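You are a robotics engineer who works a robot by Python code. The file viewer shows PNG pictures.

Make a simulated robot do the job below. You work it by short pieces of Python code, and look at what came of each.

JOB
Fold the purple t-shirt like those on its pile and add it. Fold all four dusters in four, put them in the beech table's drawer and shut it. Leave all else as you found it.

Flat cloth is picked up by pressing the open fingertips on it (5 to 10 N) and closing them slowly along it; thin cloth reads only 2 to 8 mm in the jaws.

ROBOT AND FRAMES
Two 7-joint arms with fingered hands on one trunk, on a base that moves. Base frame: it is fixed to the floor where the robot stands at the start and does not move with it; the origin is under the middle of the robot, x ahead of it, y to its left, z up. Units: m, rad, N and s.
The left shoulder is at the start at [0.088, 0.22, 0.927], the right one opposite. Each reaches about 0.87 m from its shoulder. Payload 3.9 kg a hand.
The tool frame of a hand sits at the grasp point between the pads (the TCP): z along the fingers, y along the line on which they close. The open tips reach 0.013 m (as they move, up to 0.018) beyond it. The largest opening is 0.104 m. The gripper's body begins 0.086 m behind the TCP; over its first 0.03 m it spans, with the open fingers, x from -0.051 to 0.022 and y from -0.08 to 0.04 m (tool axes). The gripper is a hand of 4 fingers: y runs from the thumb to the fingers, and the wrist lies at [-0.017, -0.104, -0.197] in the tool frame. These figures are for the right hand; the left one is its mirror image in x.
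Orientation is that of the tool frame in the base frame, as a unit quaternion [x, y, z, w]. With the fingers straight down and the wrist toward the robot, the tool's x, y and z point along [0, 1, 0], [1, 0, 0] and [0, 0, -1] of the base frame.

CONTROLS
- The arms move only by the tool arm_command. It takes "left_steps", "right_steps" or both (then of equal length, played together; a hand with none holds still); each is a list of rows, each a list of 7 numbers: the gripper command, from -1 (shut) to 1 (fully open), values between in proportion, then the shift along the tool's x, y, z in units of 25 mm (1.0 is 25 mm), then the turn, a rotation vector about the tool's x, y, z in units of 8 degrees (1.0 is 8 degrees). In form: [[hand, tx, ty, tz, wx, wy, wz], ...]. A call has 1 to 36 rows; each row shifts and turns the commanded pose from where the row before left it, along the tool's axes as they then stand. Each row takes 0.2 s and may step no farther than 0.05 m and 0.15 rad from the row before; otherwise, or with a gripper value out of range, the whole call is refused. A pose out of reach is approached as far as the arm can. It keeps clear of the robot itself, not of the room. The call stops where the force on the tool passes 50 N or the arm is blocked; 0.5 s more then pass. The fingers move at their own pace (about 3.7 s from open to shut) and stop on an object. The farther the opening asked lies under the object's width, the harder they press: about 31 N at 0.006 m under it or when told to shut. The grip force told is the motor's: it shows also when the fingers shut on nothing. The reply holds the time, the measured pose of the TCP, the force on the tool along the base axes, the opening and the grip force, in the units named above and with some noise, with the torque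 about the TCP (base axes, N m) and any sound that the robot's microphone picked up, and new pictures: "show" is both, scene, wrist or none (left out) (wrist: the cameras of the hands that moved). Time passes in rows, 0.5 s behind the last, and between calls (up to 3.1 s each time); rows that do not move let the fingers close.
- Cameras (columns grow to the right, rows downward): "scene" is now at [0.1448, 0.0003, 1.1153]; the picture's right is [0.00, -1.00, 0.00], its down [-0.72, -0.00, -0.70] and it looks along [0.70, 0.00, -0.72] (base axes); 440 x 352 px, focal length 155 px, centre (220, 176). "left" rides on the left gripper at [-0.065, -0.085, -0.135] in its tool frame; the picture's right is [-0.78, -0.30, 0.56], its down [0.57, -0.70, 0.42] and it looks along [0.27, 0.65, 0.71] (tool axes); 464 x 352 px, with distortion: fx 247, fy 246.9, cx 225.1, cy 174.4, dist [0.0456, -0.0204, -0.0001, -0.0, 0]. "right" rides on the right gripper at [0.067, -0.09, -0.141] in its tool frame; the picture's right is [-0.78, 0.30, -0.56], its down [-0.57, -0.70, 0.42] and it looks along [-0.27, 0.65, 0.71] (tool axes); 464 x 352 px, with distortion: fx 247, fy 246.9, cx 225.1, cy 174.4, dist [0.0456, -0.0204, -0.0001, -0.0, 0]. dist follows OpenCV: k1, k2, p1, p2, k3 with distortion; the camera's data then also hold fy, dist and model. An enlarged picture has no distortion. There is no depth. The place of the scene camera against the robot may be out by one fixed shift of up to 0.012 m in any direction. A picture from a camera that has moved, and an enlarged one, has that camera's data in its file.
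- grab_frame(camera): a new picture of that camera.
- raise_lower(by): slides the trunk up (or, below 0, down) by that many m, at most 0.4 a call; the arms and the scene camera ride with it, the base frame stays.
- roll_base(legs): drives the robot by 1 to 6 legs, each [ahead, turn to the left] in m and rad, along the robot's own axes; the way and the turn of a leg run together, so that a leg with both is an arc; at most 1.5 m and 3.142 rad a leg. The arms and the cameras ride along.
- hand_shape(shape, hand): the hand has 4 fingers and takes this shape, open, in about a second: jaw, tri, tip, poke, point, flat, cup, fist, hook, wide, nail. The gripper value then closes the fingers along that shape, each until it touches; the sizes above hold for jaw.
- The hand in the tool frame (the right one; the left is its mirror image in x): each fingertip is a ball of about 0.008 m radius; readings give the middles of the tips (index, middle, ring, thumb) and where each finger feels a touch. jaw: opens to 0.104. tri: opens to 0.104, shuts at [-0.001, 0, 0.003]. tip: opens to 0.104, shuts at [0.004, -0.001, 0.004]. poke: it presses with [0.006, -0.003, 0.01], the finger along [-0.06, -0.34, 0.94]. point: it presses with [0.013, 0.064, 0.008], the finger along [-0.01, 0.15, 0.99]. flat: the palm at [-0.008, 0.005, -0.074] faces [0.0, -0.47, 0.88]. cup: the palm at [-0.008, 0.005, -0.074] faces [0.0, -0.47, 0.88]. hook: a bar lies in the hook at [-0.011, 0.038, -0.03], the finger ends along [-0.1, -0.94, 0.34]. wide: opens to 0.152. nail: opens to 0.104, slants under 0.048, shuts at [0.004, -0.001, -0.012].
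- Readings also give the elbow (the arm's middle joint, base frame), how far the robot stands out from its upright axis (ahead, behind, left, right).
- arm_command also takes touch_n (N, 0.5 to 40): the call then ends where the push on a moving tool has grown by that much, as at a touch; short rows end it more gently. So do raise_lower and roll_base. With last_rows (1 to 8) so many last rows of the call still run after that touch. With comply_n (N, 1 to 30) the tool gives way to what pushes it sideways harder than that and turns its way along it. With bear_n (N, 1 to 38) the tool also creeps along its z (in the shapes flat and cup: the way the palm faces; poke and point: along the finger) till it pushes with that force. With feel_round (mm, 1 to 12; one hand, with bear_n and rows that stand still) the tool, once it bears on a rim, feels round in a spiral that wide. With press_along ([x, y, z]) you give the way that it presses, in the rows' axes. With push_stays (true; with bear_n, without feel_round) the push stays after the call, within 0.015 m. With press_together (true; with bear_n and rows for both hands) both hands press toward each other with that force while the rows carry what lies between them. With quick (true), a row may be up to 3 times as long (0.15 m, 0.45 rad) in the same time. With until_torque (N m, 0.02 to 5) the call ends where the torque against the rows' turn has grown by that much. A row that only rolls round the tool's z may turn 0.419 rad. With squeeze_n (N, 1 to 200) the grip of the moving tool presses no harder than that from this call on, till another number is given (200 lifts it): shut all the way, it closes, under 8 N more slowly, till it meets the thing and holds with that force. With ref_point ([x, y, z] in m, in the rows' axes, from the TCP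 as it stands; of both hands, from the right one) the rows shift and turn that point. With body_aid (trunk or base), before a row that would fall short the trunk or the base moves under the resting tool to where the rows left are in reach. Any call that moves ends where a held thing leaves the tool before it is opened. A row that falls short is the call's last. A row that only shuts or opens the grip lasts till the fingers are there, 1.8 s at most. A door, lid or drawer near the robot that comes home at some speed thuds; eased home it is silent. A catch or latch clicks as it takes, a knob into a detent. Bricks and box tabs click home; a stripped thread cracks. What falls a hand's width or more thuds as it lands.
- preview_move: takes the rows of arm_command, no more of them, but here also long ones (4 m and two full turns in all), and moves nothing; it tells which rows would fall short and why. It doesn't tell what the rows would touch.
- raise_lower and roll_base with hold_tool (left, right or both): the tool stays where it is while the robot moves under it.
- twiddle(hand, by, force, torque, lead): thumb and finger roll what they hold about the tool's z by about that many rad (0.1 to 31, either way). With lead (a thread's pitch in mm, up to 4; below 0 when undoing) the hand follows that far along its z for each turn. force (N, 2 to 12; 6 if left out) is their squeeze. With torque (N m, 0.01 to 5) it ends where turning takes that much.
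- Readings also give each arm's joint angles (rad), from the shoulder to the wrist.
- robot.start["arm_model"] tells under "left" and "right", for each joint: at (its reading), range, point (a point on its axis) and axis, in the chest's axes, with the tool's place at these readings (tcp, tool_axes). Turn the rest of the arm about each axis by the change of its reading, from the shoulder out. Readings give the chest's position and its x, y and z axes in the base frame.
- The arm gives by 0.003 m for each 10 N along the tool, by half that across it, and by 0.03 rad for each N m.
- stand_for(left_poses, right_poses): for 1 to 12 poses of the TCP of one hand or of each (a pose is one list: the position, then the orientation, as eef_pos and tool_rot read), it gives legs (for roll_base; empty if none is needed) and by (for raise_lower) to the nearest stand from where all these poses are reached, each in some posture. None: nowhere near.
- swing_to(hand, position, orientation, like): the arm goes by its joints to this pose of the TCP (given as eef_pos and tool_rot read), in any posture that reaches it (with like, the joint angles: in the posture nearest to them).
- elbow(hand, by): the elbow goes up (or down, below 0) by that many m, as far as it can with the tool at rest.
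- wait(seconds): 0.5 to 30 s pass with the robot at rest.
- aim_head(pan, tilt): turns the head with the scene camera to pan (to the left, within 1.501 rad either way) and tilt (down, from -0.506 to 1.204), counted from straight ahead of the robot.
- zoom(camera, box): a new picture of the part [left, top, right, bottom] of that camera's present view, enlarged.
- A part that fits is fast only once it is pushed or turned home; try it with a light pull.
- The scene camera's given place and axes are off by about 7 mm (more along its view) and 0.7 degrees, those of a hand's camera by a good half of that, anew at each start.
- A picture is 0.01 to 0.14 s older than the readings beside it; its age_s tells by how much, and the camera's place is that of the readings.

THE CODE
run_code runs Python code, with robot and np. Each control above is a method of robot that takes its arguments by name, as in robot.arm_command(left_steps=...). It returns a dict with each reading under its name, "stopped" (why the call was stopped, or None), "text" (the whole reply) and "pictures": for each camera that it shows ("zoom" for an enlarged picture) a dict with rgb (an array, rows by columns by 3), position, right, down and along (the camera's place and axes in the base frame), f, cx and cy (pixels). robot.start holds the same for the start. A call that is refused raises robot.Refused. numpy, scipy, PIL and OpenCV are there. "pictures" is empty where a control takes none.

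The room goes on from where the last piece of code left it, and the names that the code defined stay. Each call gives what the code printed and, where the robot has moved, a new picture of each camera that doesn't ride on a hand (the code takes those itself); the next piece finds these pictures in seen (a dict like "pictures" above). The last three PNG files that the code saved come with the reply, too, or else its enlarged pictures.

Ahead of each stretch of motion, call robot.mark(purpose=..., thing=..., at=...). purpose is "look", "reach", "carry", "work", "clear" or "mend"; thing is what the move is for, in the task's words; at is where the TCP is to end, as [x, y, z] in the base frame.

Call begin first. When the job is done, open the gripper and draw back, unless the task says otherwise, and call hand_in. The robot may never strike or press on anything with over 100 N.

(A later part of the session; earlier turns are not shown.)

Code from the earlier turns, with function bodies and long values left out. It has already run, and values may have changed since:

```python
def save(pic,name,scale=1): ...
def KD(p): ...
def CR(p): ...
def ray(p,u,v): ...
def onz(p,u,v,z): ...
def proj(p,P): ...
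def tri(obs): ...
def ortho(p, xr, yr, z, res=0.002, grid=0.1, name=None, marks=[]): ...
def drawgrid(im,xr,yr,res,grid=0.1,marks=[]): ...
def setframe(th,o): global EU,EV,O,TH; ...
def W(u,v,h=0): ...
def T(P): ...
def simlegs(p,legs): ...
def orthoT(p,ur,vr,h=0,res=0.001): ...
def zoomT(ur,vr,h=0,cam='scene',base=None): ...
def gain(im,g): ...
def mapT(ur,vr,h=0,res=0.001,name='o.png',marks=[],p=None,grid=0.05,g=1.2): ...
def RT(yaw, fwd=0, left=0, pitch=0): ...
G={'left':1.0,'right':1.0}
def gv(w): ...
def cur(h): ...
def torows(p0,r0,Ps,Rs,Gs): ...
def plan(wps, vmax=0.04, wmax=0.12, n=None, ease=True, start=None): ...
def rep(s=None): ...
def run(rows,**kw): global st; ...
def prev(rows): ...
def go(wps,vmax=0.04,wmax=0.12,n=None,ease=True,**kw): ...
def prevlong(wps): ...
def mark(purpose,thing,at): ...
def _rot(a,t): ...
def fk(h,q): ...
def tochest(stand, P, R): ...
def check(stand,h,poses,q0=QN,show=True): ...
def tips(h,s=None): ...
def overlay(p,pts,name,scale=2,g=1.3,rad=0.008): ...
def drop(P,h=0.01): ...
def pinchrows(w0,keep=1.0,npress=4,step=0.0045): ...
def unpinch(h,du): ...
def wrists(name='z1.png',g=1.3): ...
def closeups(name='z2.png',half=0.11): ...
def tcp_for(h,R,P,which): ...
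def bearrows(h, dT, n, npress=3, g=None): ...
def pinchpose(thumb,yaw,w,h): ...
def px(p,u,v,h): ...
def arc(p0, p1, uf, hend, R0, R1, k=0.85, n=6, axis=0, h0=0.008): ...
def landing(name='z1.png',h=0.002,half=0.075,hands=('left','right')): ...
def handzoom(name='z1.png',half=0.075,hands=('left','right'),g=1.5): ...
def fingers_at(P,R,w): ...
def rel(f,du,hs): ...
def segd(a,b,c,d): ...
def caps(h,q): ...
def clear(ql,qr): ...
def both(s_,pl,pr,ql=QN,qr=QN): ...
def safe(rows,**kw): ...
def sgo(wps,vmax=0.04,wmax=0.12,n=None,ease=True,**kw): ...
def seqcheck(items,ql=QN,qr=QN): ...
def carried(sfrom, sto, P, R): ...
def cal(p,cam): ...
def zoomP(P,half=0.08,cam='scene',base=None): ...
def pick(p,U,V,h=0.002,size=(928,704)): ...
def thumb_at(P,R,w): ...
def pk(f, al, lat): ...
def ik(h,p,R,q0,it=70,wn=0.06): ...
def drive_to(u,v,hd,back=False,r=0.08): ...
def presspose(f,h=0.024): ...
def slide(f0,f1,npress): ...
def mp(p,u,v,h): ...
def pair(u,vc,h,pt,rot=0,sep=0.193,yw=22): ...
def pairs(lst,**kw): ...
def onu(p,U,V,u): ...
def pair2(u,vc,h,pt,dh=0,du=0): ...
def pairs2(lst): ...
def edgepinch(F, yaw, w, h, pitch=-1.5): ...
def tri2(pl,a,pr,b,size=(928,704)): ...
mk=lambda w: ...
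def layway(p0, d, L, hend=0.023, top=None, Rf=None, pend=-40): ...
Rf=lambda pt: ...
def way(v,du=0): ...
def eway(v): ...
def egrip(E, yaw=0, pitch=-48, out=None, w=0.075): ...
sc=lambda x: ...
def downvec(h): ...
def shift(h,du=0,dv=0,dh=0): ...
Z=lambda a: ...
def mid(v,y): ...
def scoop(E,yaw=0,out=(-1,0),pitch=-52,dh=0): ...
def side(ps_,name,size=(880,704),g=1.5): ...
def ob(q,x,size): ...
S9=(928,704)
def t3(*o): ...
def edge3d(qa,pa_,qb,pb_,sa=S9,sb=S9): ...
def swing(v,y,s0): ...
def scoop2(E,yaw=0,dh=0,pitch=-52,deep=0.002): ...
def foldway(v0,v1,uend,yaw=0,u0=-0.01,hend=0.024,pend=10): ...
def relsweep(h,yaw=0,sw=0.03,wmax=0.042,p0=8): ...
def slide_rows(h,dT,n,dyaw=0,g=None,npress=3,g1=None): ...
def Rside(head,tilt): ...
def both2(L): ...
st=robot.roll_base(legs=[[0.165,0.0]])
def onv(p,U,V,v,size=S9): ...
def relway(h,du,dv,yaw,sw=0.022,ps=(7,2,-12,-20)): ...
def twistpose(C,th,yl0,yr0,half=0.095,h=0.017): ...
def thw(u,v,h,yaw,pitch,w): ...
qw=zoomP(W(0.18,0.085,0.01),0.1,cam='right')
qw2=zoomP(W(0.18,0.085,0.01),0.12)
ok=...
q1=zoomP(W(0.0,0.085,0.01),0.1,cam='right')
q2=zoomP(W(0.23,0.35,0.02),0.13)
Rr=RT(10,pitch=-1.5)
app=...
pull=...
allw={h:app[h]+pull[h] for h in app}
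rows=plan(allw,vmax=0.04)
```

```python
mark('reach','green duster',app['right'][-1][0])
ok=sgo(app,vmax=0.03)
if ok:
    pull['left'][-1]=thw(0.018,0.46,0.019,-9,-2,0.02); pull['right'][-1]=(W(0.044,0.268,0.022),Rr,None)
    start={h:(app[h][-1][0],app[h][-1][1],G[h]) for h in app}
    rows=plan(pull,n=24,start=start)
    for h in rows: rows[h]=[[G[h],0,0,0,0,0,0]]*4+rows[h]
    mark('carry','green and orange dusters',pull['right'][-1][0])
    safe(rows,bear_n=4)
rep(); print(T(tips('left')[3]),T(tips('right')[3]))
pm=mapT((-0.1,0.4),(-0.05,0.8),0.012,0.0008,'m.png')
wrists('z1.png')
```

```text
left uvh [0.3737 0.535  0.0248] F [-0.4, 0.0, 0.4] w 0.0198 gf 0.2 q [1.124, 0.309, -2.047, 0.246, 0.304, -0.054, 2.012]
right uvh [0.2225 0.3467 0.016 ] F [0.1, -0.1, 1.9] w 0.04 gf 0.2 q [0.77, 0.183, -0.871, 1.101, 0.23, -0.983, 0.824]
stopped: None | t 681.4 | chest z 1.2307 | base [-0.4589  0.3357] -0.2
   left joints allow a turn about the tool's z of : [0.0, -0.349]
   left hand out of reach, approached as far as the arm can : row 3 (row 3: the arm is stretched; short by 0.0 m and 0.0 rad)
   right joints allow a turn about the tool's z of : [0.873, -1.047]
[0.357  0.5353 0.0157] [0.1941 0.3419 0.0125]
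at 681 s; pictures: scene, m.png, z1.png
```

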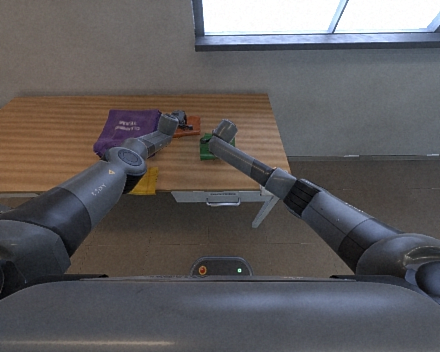

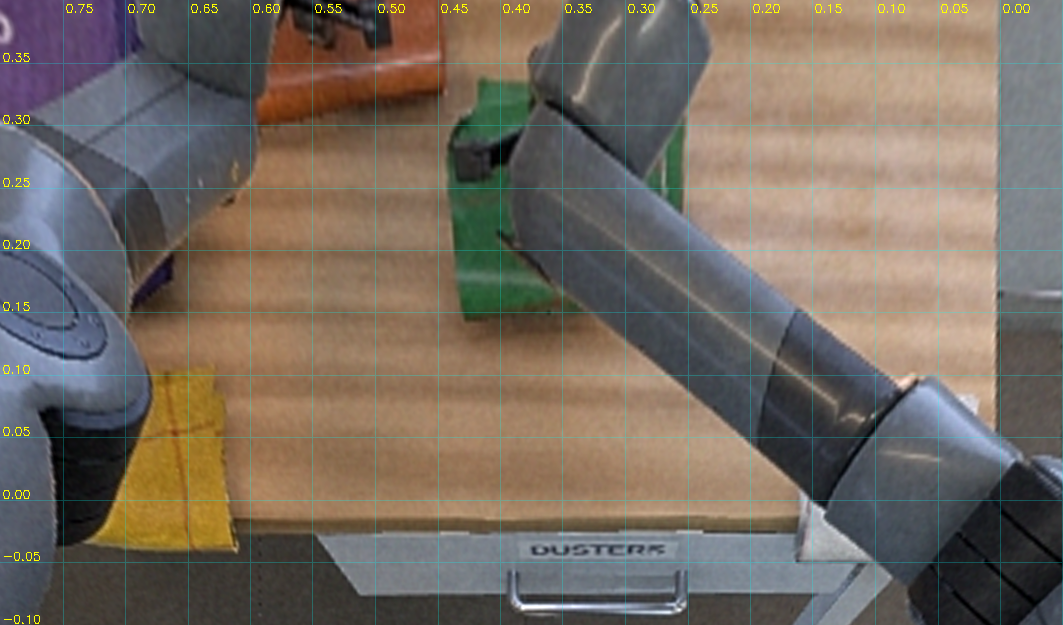

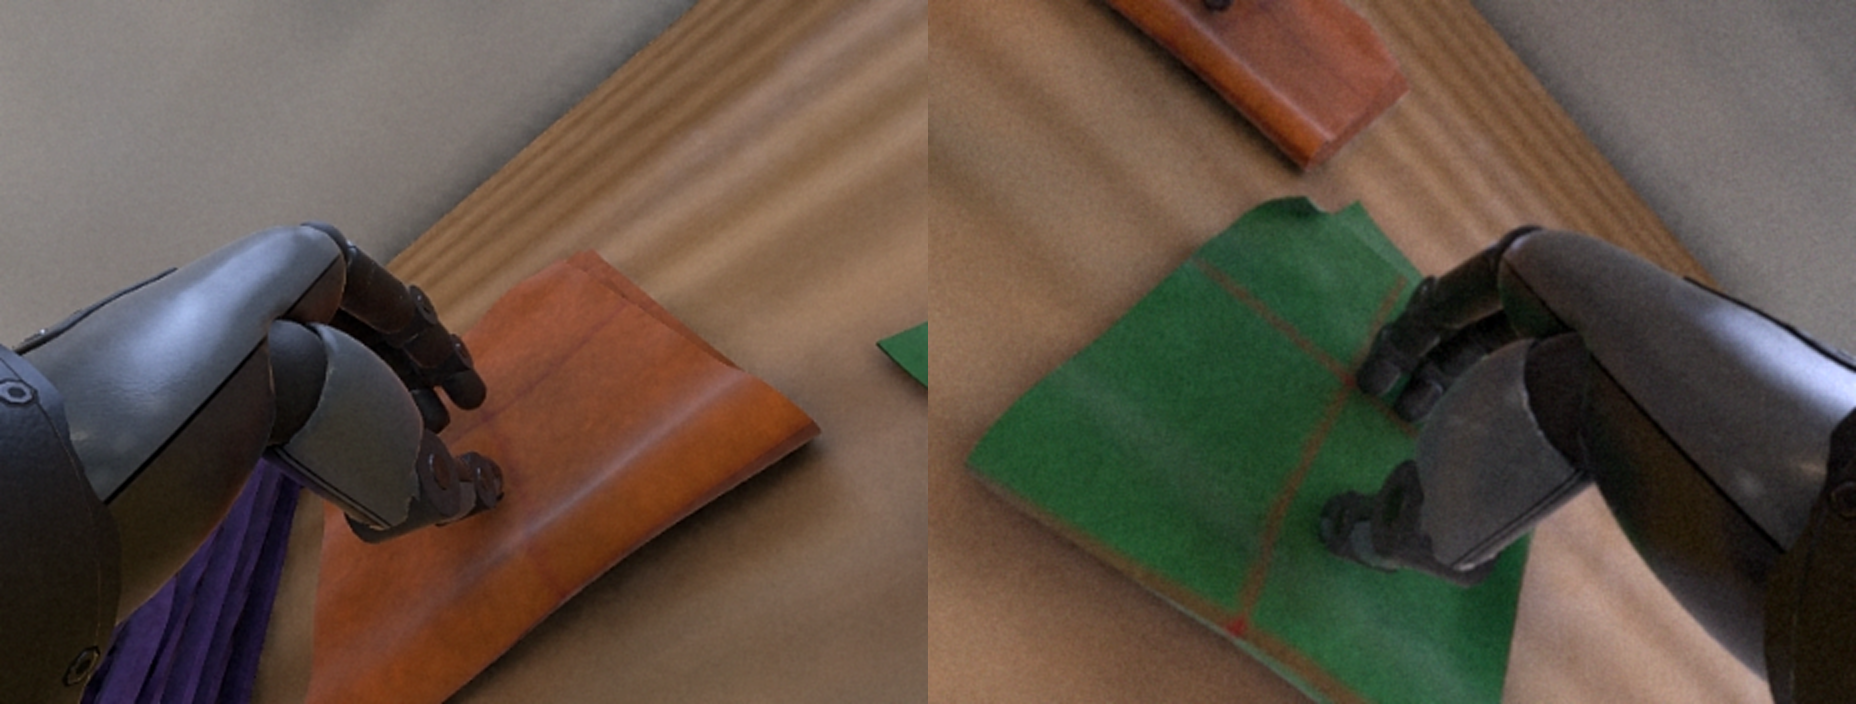

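```python
w0=thw(0.353,0.535,0.0135,0,-27,0.02)
ok=sgo({'left':[w0]},n=3)
print(st['left_joint angles'],T(tips('left')[3]),st['left_wrist_force'])
if ok:
    hh=T(tips('left')[3])[2]; hr=T(cur('right')[0])[2]
    pull={'left':[thw(0.28,0.518,hh,-4,-16,0.02),thw(0.19,0.495,hh,-8,-5,0.02),thw(0.09,0.47,hh,-9,-2,0.02),thw(0.014,0.46,hh,-9,-2,0.02)],
      'right':[(W(0.19,0.328,hr),Rr,None),(W(0.145,0.303,hr),Rr,None),(W(0.085,0.277,hr),Rr,None),(W(0.044,0.268,hr),Rr,None)]}
    rows=plan(pull,n=24)
    for h in rows: rows[h]=[[G[h],0,0,0,0,0,0]]*2+rows[h]
    safe(rows,bear_n=4)
rep(); print(T(tips('left')[3]),T(tips('right')[3]))
pm=mapT((-0.1,0.4),(-0.05,0.8),0.012,0.0008,'m.png')
wrists('z1.png')
```

```text
[0.963, 0.332, -1.086, 0.271, -0.939, -0.091, 2.278] [0.3555 0.5336 0.0125] [0.3, -0.2, 1.8]
left uvh [0.3693 0.5345 0.0234] F [-0.2, -0.5, 4.1] w 0.0195 gf 0.0 q [0.967, 0.332, -1.086, 0.267, -0.934, -0.086, 2.276]
right uvh [0.2193 0.3452 0.0156] F [0.6, 0.2, 2.1] w 0.041 gf 0.0 q [0.761, 0.192, -0.869, 1.122, 0.225, -0.991, 0.826]
stopped: None | t 683.6 | chest z 1.2294 | base [-0.4589  0.3357] -0.2
   left joints allow a turn about the tool's z of : [0.0, 0.0]
   left hand out of reach, approached as far as the arm can : row 3 (row 3: the arm is stretched; short by 0.004 m and 0.017 rad)
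   right joints allow a turn about the tool's z of : [1.047, -1.222]
[0.3542 0.5341 0.0118] [0.1912 0.3406 0.0119]
at 684 s; pictures: scene, m.png, z1.png
```

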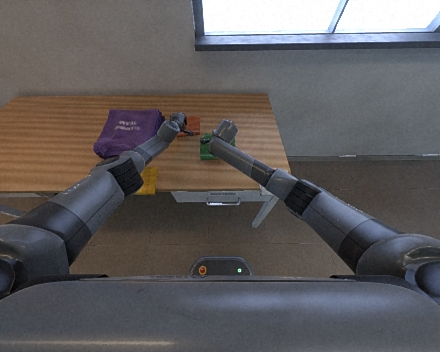

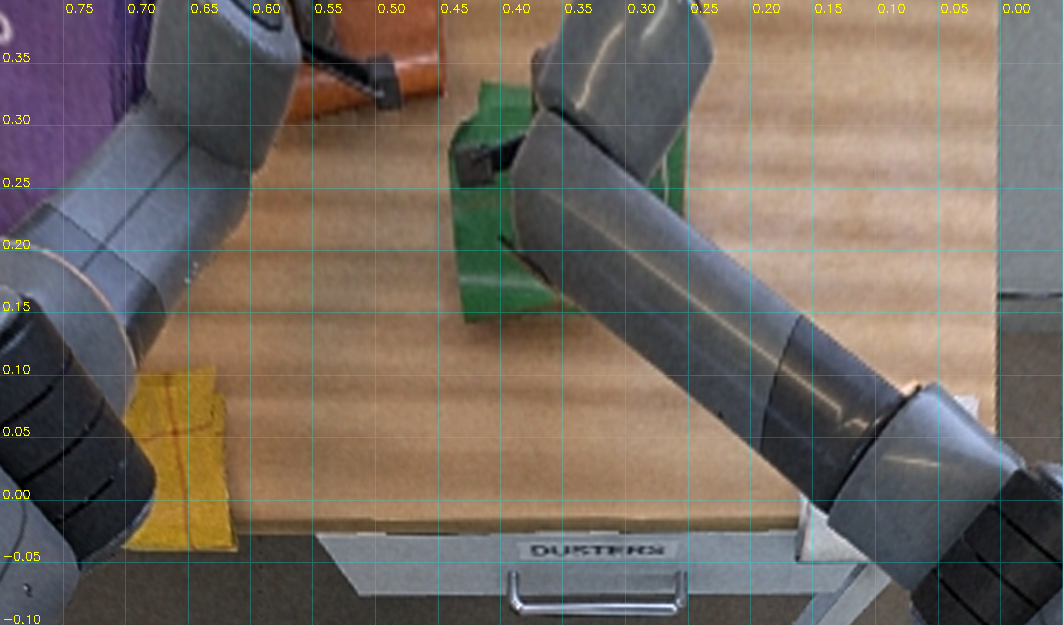

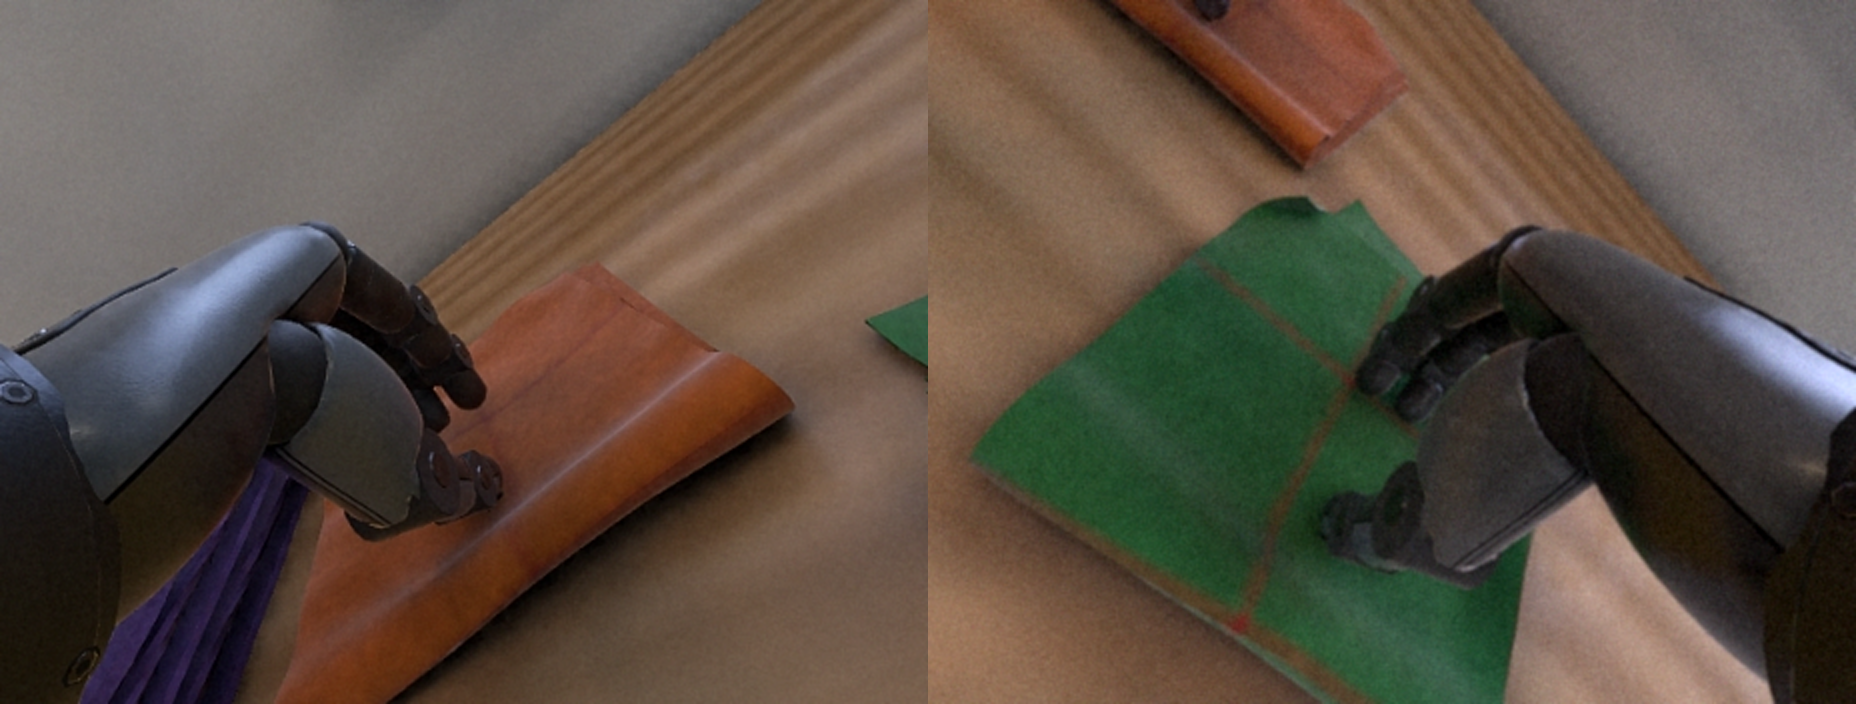

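```python
hh=T(tips('left')[3])[2]+0.0005; hr=T(cur('right')[0])[2]
pull={'left':[thw(0.32,0.528,hh,-1,-26,0.02),thw(0.26,0.513,hh,-5,-16,0.02),thw(0.18,0.493,hh,-8,-5,0.02),thw(0.09,0.47,hh,-9,-2,0.02),thw(0.014,0.46,hh,-9,-2,0.02)],
  'right':[(W(0.205,0.337,hr),Rr,None),(W(0.18,0.322,hr),Rr,None),(W(0.14,0.30,hr),Rr,None),(W(0.085,0.277,hr),Rr,None),(W(0.044,0.268,hr),Rr,None)]}
rows=plan(pull,n=22,ease=False)
safe(rows,bear_n=3.5)
rep(); print(T(tips('left')[3]),T(tips('right')[3]))
pm=mapT((-0.1,0.4),(-0.05,0.8),0.012,0.0008,'m.png')
wrists('z1.png')
```

```text
left uvh [0.3695 0.5343 0.0232] F [0.5, -0.7, 4.3] w 0.0214 gf 0.0 q [0.965, 0.332, -1.086, 0.267, -0.934, -0.087, 2.276]
right uvh [0.2137 0.3419 0.0159] F [0.9, 0.4, 3.2] w 0.0397 gf 0.1 q [0.738, 0.209, -0.867, 1.166, 0.223, -1.002, 0.819]
stopped: None | t 684.3 | chest z 1.2294 | base [-0.4589  0.3357] -0.2
   left joints allow a turn about the tool's z of : [0.0, 0.0]
   left hand out of reach, approached as far as the arm can : row 1 (row 1: the arm is stretched; short by 0.016 m and 0.017 rad)
   right joints allow a turn about the tool's z of : [1.047, -1.222]
[0.3537 0.5346 0.0131] [0.1845 0.3368 0.0123]
at 684 s; pictures: scene, m.png, z1.png
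```

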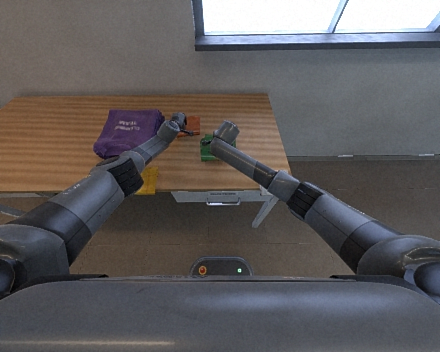

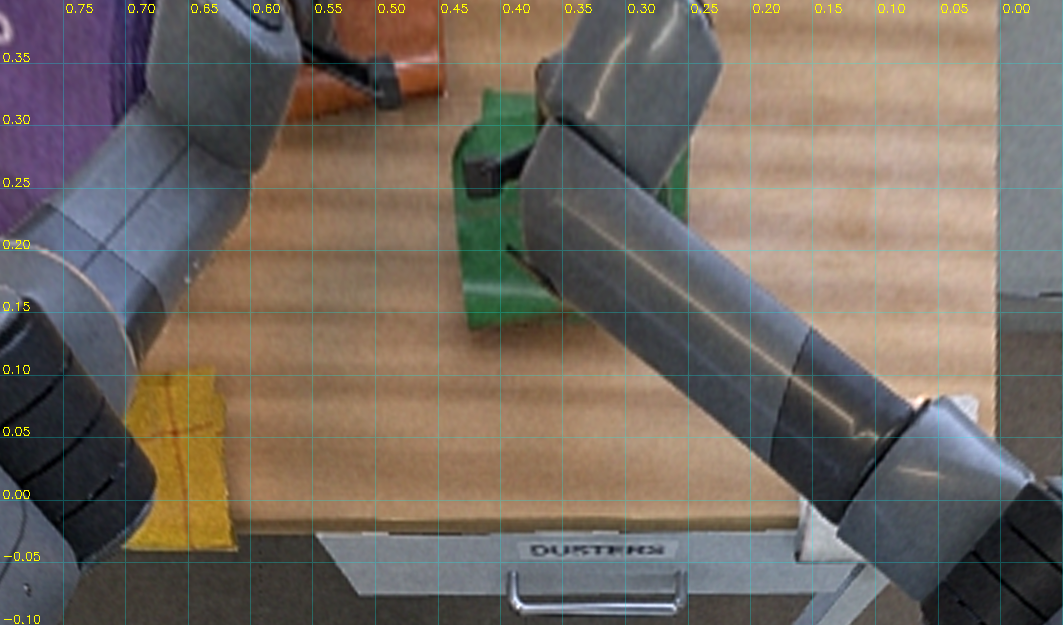

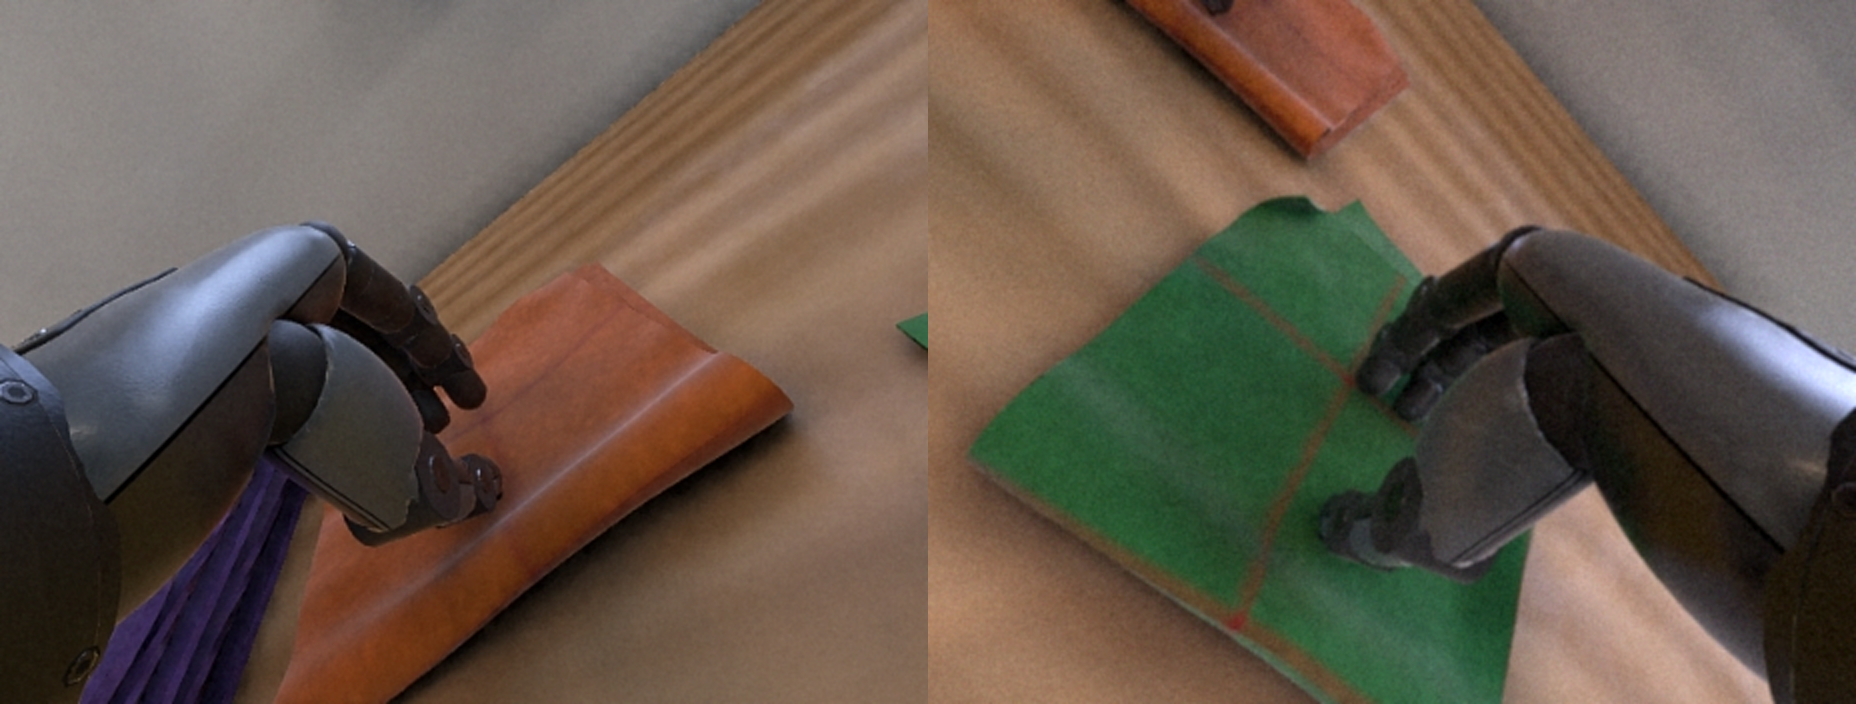

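```python
sgo({'left':[(shift('left',-0.04,-0.008,0.0003),None,None)]},n=5)
rep(); print(T(tips('left')[3]))
wrists('z1.png')
```

```text
left uvh [0.3289 0.5278 0.0235] F [1.1, 0.3, 4.3] w 0.0176 gf 0.1 q [0.84, 0.574, -1.216, 0.852, -0.358, -0.4, 1.81]
right uvh [0.2134 0.3423 0.0156] F [0.8, 0.6, 3.7] w 0.0406 gf 0.0 q [0.738, 0.209, -0.867, 1.166, 0.223, -1.004, 0.817]
stopped: None | t 685.7 | chest z 1.2293 | base [-0.4589  0.3357] -0.2
   left joints allow a turn about the tool's z of : [0.873, -1.047]
[0.3161 0.5281 0.0143]
at 686 s; pictures: scene, z1.png
```

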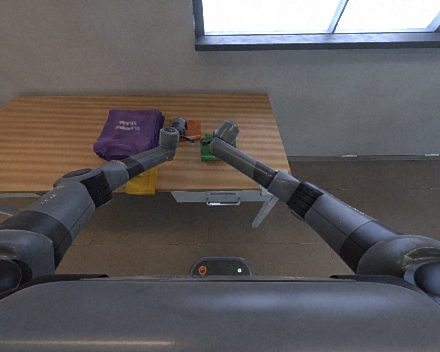

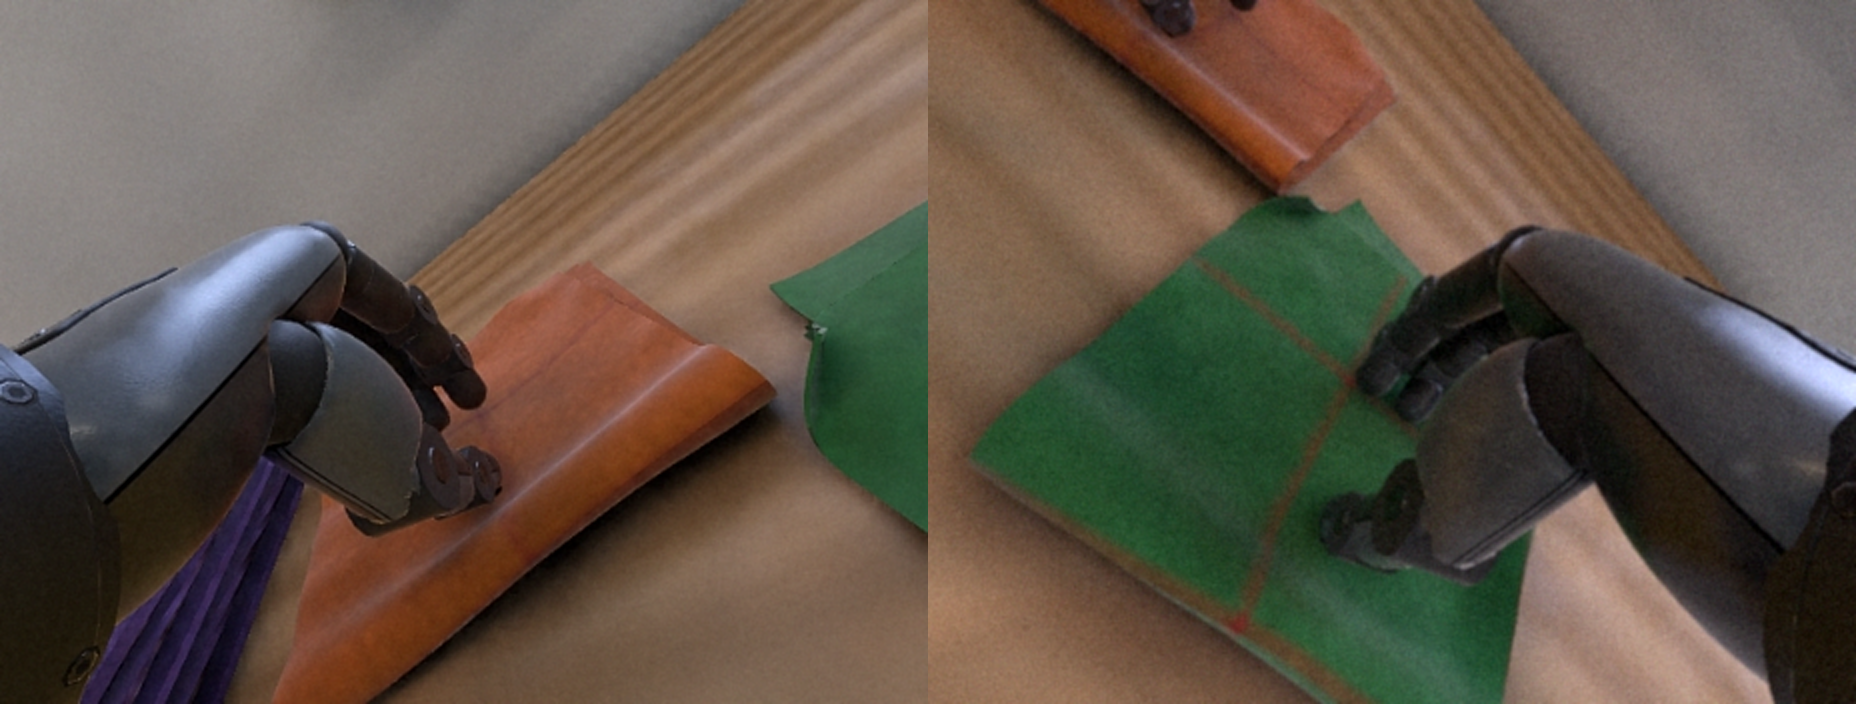

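```python
hh=T(tips('left')[3])[2]-0.001; hr=T(cur('right')[0])[2]
pull={'left':[thw(0.26,0.518,hh,-3,-18,0.02),thw(0.18,0.497,hh,-7,-6,0.02),thw(0.09,0.472,hh,-9,-2,0.02),thw(0.014,0.462,hh,-9,-2,0.02)],
  'right':[(W(0.185,0.32,hr),Rr,None),(W(0.14,0.295,hr),Rr,None),(W(0.085,0.274,hr),Rr,None),(W(0.044,0.268,hr),Rr,None)]}
rows=plan(pull,n=22)
safe(rows,bear_n=3.5)
rep(); print(T(tips('left')[3]),T(tips('right')[3]))
pm=mapT((-0.1,0.4),(-0.05,0.8),0.012,0.0008,'m.png')
wrists('z1.png')
```

```text
left uvh [0.0331 0.4587 0.0164] F [1.1, 0.5, 4.2] w 0.0182 gf 0.1 q [0.712, 1.089, -1.443, 2.091, 0.14, -0.981, 1.515]
right uvh [0.0434 0.2667 0.0144] F [1.2, 0.2, 3.2] w 0.0416 gf 0.1 q [0.208, 0.531, -0.843, 1.95, 0.014, -1.187, 0.864]
stopped: None | t 690.5 | chest z 1.2294 | base [-0.4589  0.3357] -0.2
   left joints allow a turn about the tool's z of : [1.222, -1.047]
   right joints allow a turn about the tool's z of : [0.873, -4.189]
[0.015  0.4626 0.0131] [0.0147 0.2615 0.0122]
at 691 s; pictures: scene, m.png, z1.png
```

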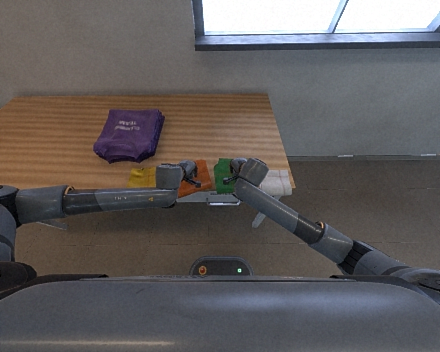

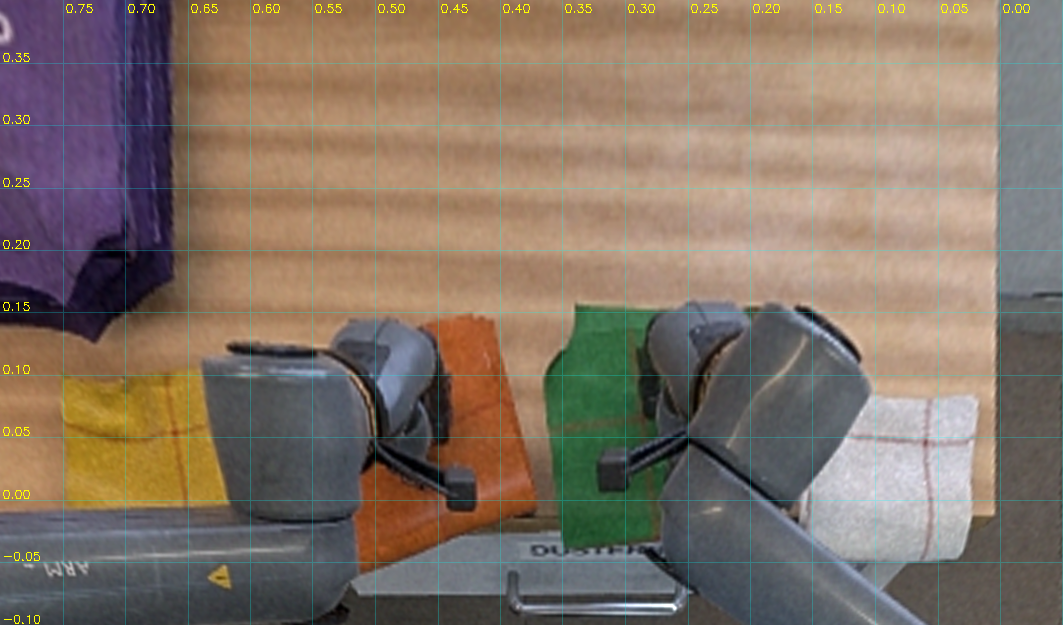

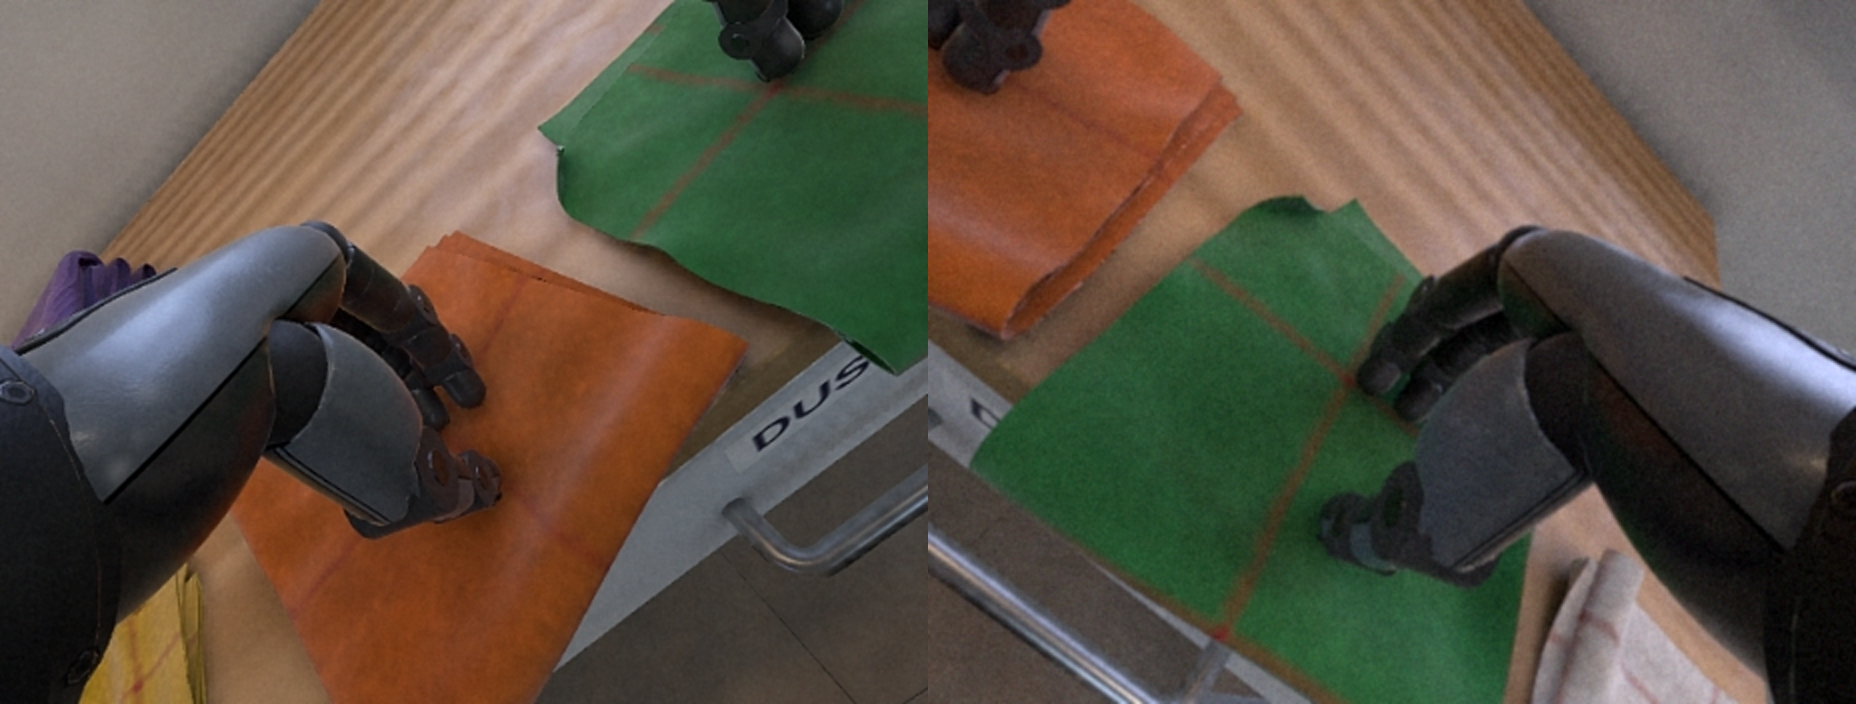

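```python
print([T(x) for x in tips('left')])
hh=T(tips('left')[3])[2]; hr=T(cur('right')[0])[2]
pull={'left':[thw(0.015,0.4626,hh,-9,-4,0.05),thw(0.015,0.4626,hh,-9,1,0.05),thw(0.012,0.465,hh,-18,1,0.05),thw(0.009,0.467,hh,-28,1,0.05)],
  'right':[(W(0.0434,0.2667,hr),Rr,None),(W(0.0434,0.2667,hr),Rr,None),(W(0.04,0.2667,hr),Rr,None),(W(0.0365,0.2667,hr),Rr,None)]}
rows=plan(pull,n=13)
safe(rows,bear_n=4)
rep(); print([T(x) for x in tips('left')])
pm=mapT((-0.1,0.4),(-0.05,0.8),0.012,0.0008,'m.png')
wrists('z1.png')
```

```text
[array([0.0494, 0.4478, 0.0128]), array([0.053 , 0.4659, 0.012 ]), array([0.0562, 0.4867, 0.0167]), array([0.015 , 0.4626, 0.0131])]
left uvh [0.0385 0.4515 0.0164] F [0.6, 0.8, 3.6] w 0.0298 gf 1.0 q [0.81, 1.131, -1.489, 2.056, 0.326, -0.731, 1.173]
right uvh [0.0376 0.2666 0.0142] F [1.1, -0.4, 3.9] w 0.041 gf 0.1 q [0.19, 0.536, -0.848, 1.965, -0.007, -1.187, 0.871]
stopped: None | t 693.6 | chest z 1.2295 | base [-0.4589  0.3357] -0.2
   left joints allow a turn about the tool's z of : [0.698, -1.396]
   right joints allow a turn about the tool's z of : [1.222, -4.189]
[array([0.0534, 0.4334, 0.0117]), array([0.0636, 0.4511, 0.0126]), array([0.0685, 0.4717, 0.0169]), array([0.0178, 0.4616, 0.0144])]
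at 695 s; pictures: scene, m.png, z1.png
```

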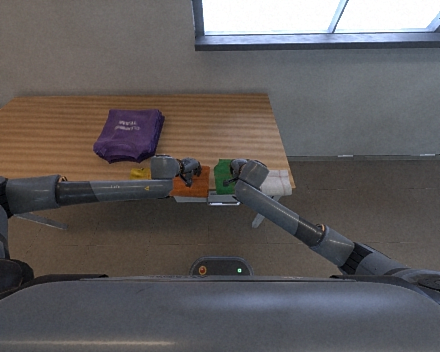

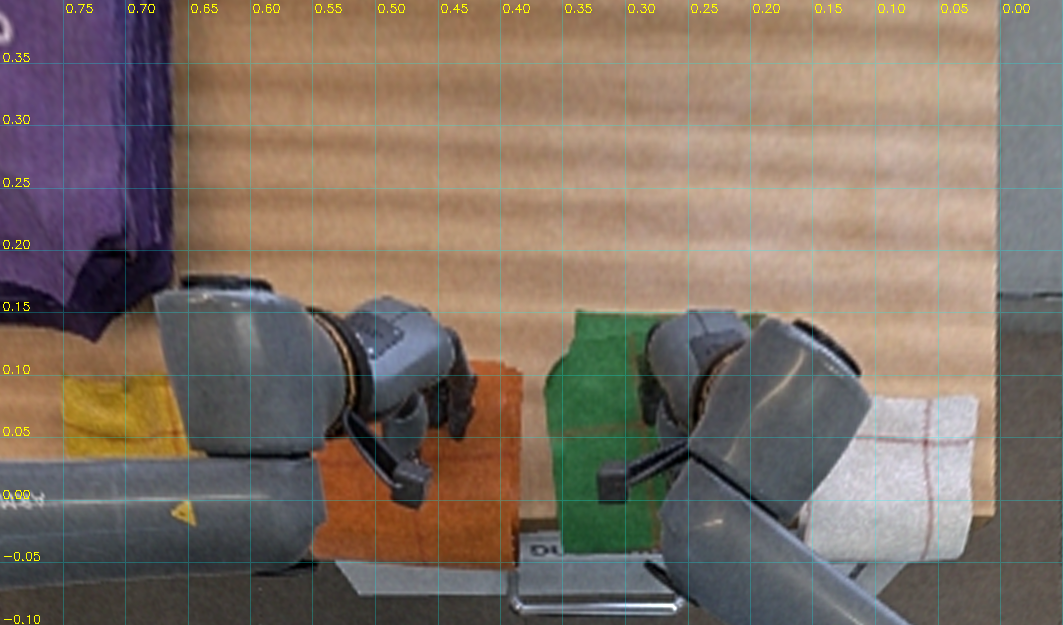

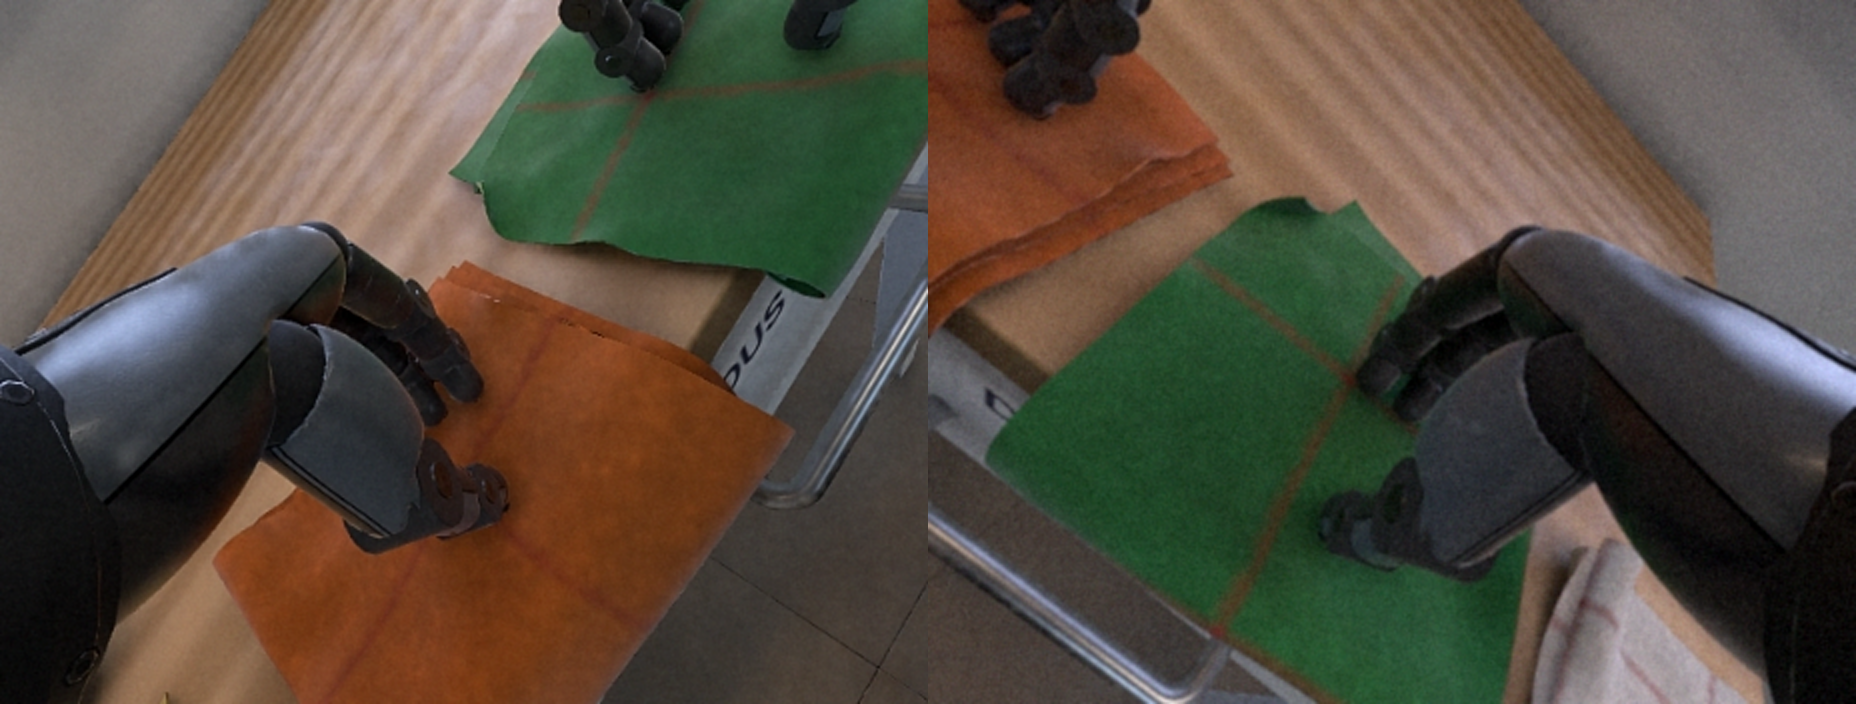

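```python
qa=zoomP(W(-0.035,0.39,0.0),0.05); qb=zoomP(W(-0.035,0.39,0.0),0.05,cam='left'); side([qa,qb],'z1.png',S9)
try:
    qc=zoomP(W(-0.0,0.385,0.0),0.05,cam='right'); side([qc],'z2.png',S9)
except Exception as e: print(e)
```

```text
at 695 s; pictures: z1.png, z2.png
```

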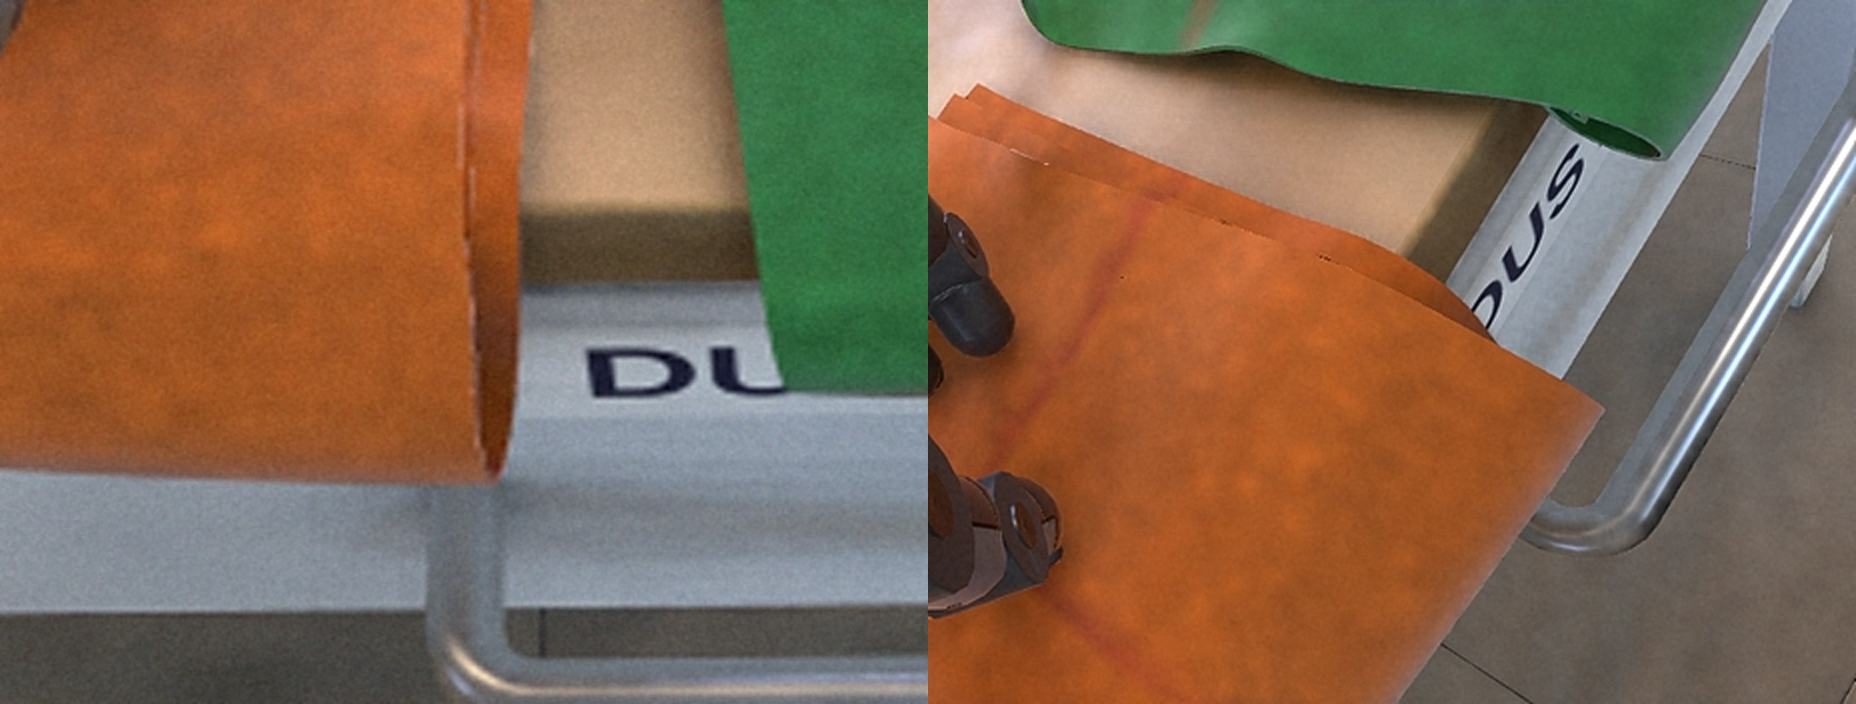

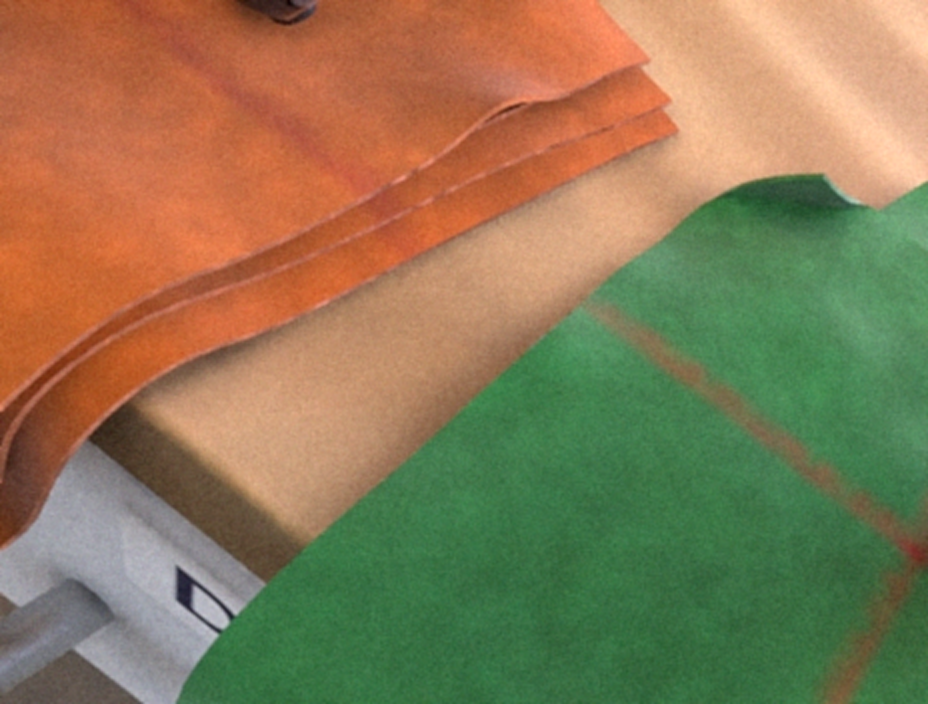

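```python
print('orange corner',t3((qa,(490,478),S9),(qb,(677,410),S9)))
print('loop low',t3((qa,(503,460),S9),(qc,(10,543),S9)))
print('green corner',t3((qa,(779,388),S9),(qb,(735,158),S9)))
print('handle root',t3((qa,(465,490),S9),(qc,(90,600),S9)))
print('D',t3((qa,(588,350),S9),(qc,(177,567),S9)))
for v_ in (0.383,0.388): print(onv(qc,10,543,v_),onv(qc,130,400,v_))
```

```text
orange corner (array([-0.0344,  0.3907, -0.0337]), [0.0003, 0.0003])
loop low (array([-0.023 ,  0.3917, -0.0474]), [0.0025, 0.0025])
green corner (array([-0.025,  0.35 , -0.023]), [0.0005, 0.0005])
handle root (array([-0.0051,  0.3995, -0.1054]), [0.0017, 0.0017])
D (array([-0.0069,  0.3779, -0.0499]), [0.0012, 0.0012])
[-0.0272  0.383  -0.0207] [-0.0108  0.383   0.001 ]
[-0.0242  0.388  -0.0334] [-0.0066  0.388  -0.0102]
at 695 s; pictures: none, as the robot has not moved
```

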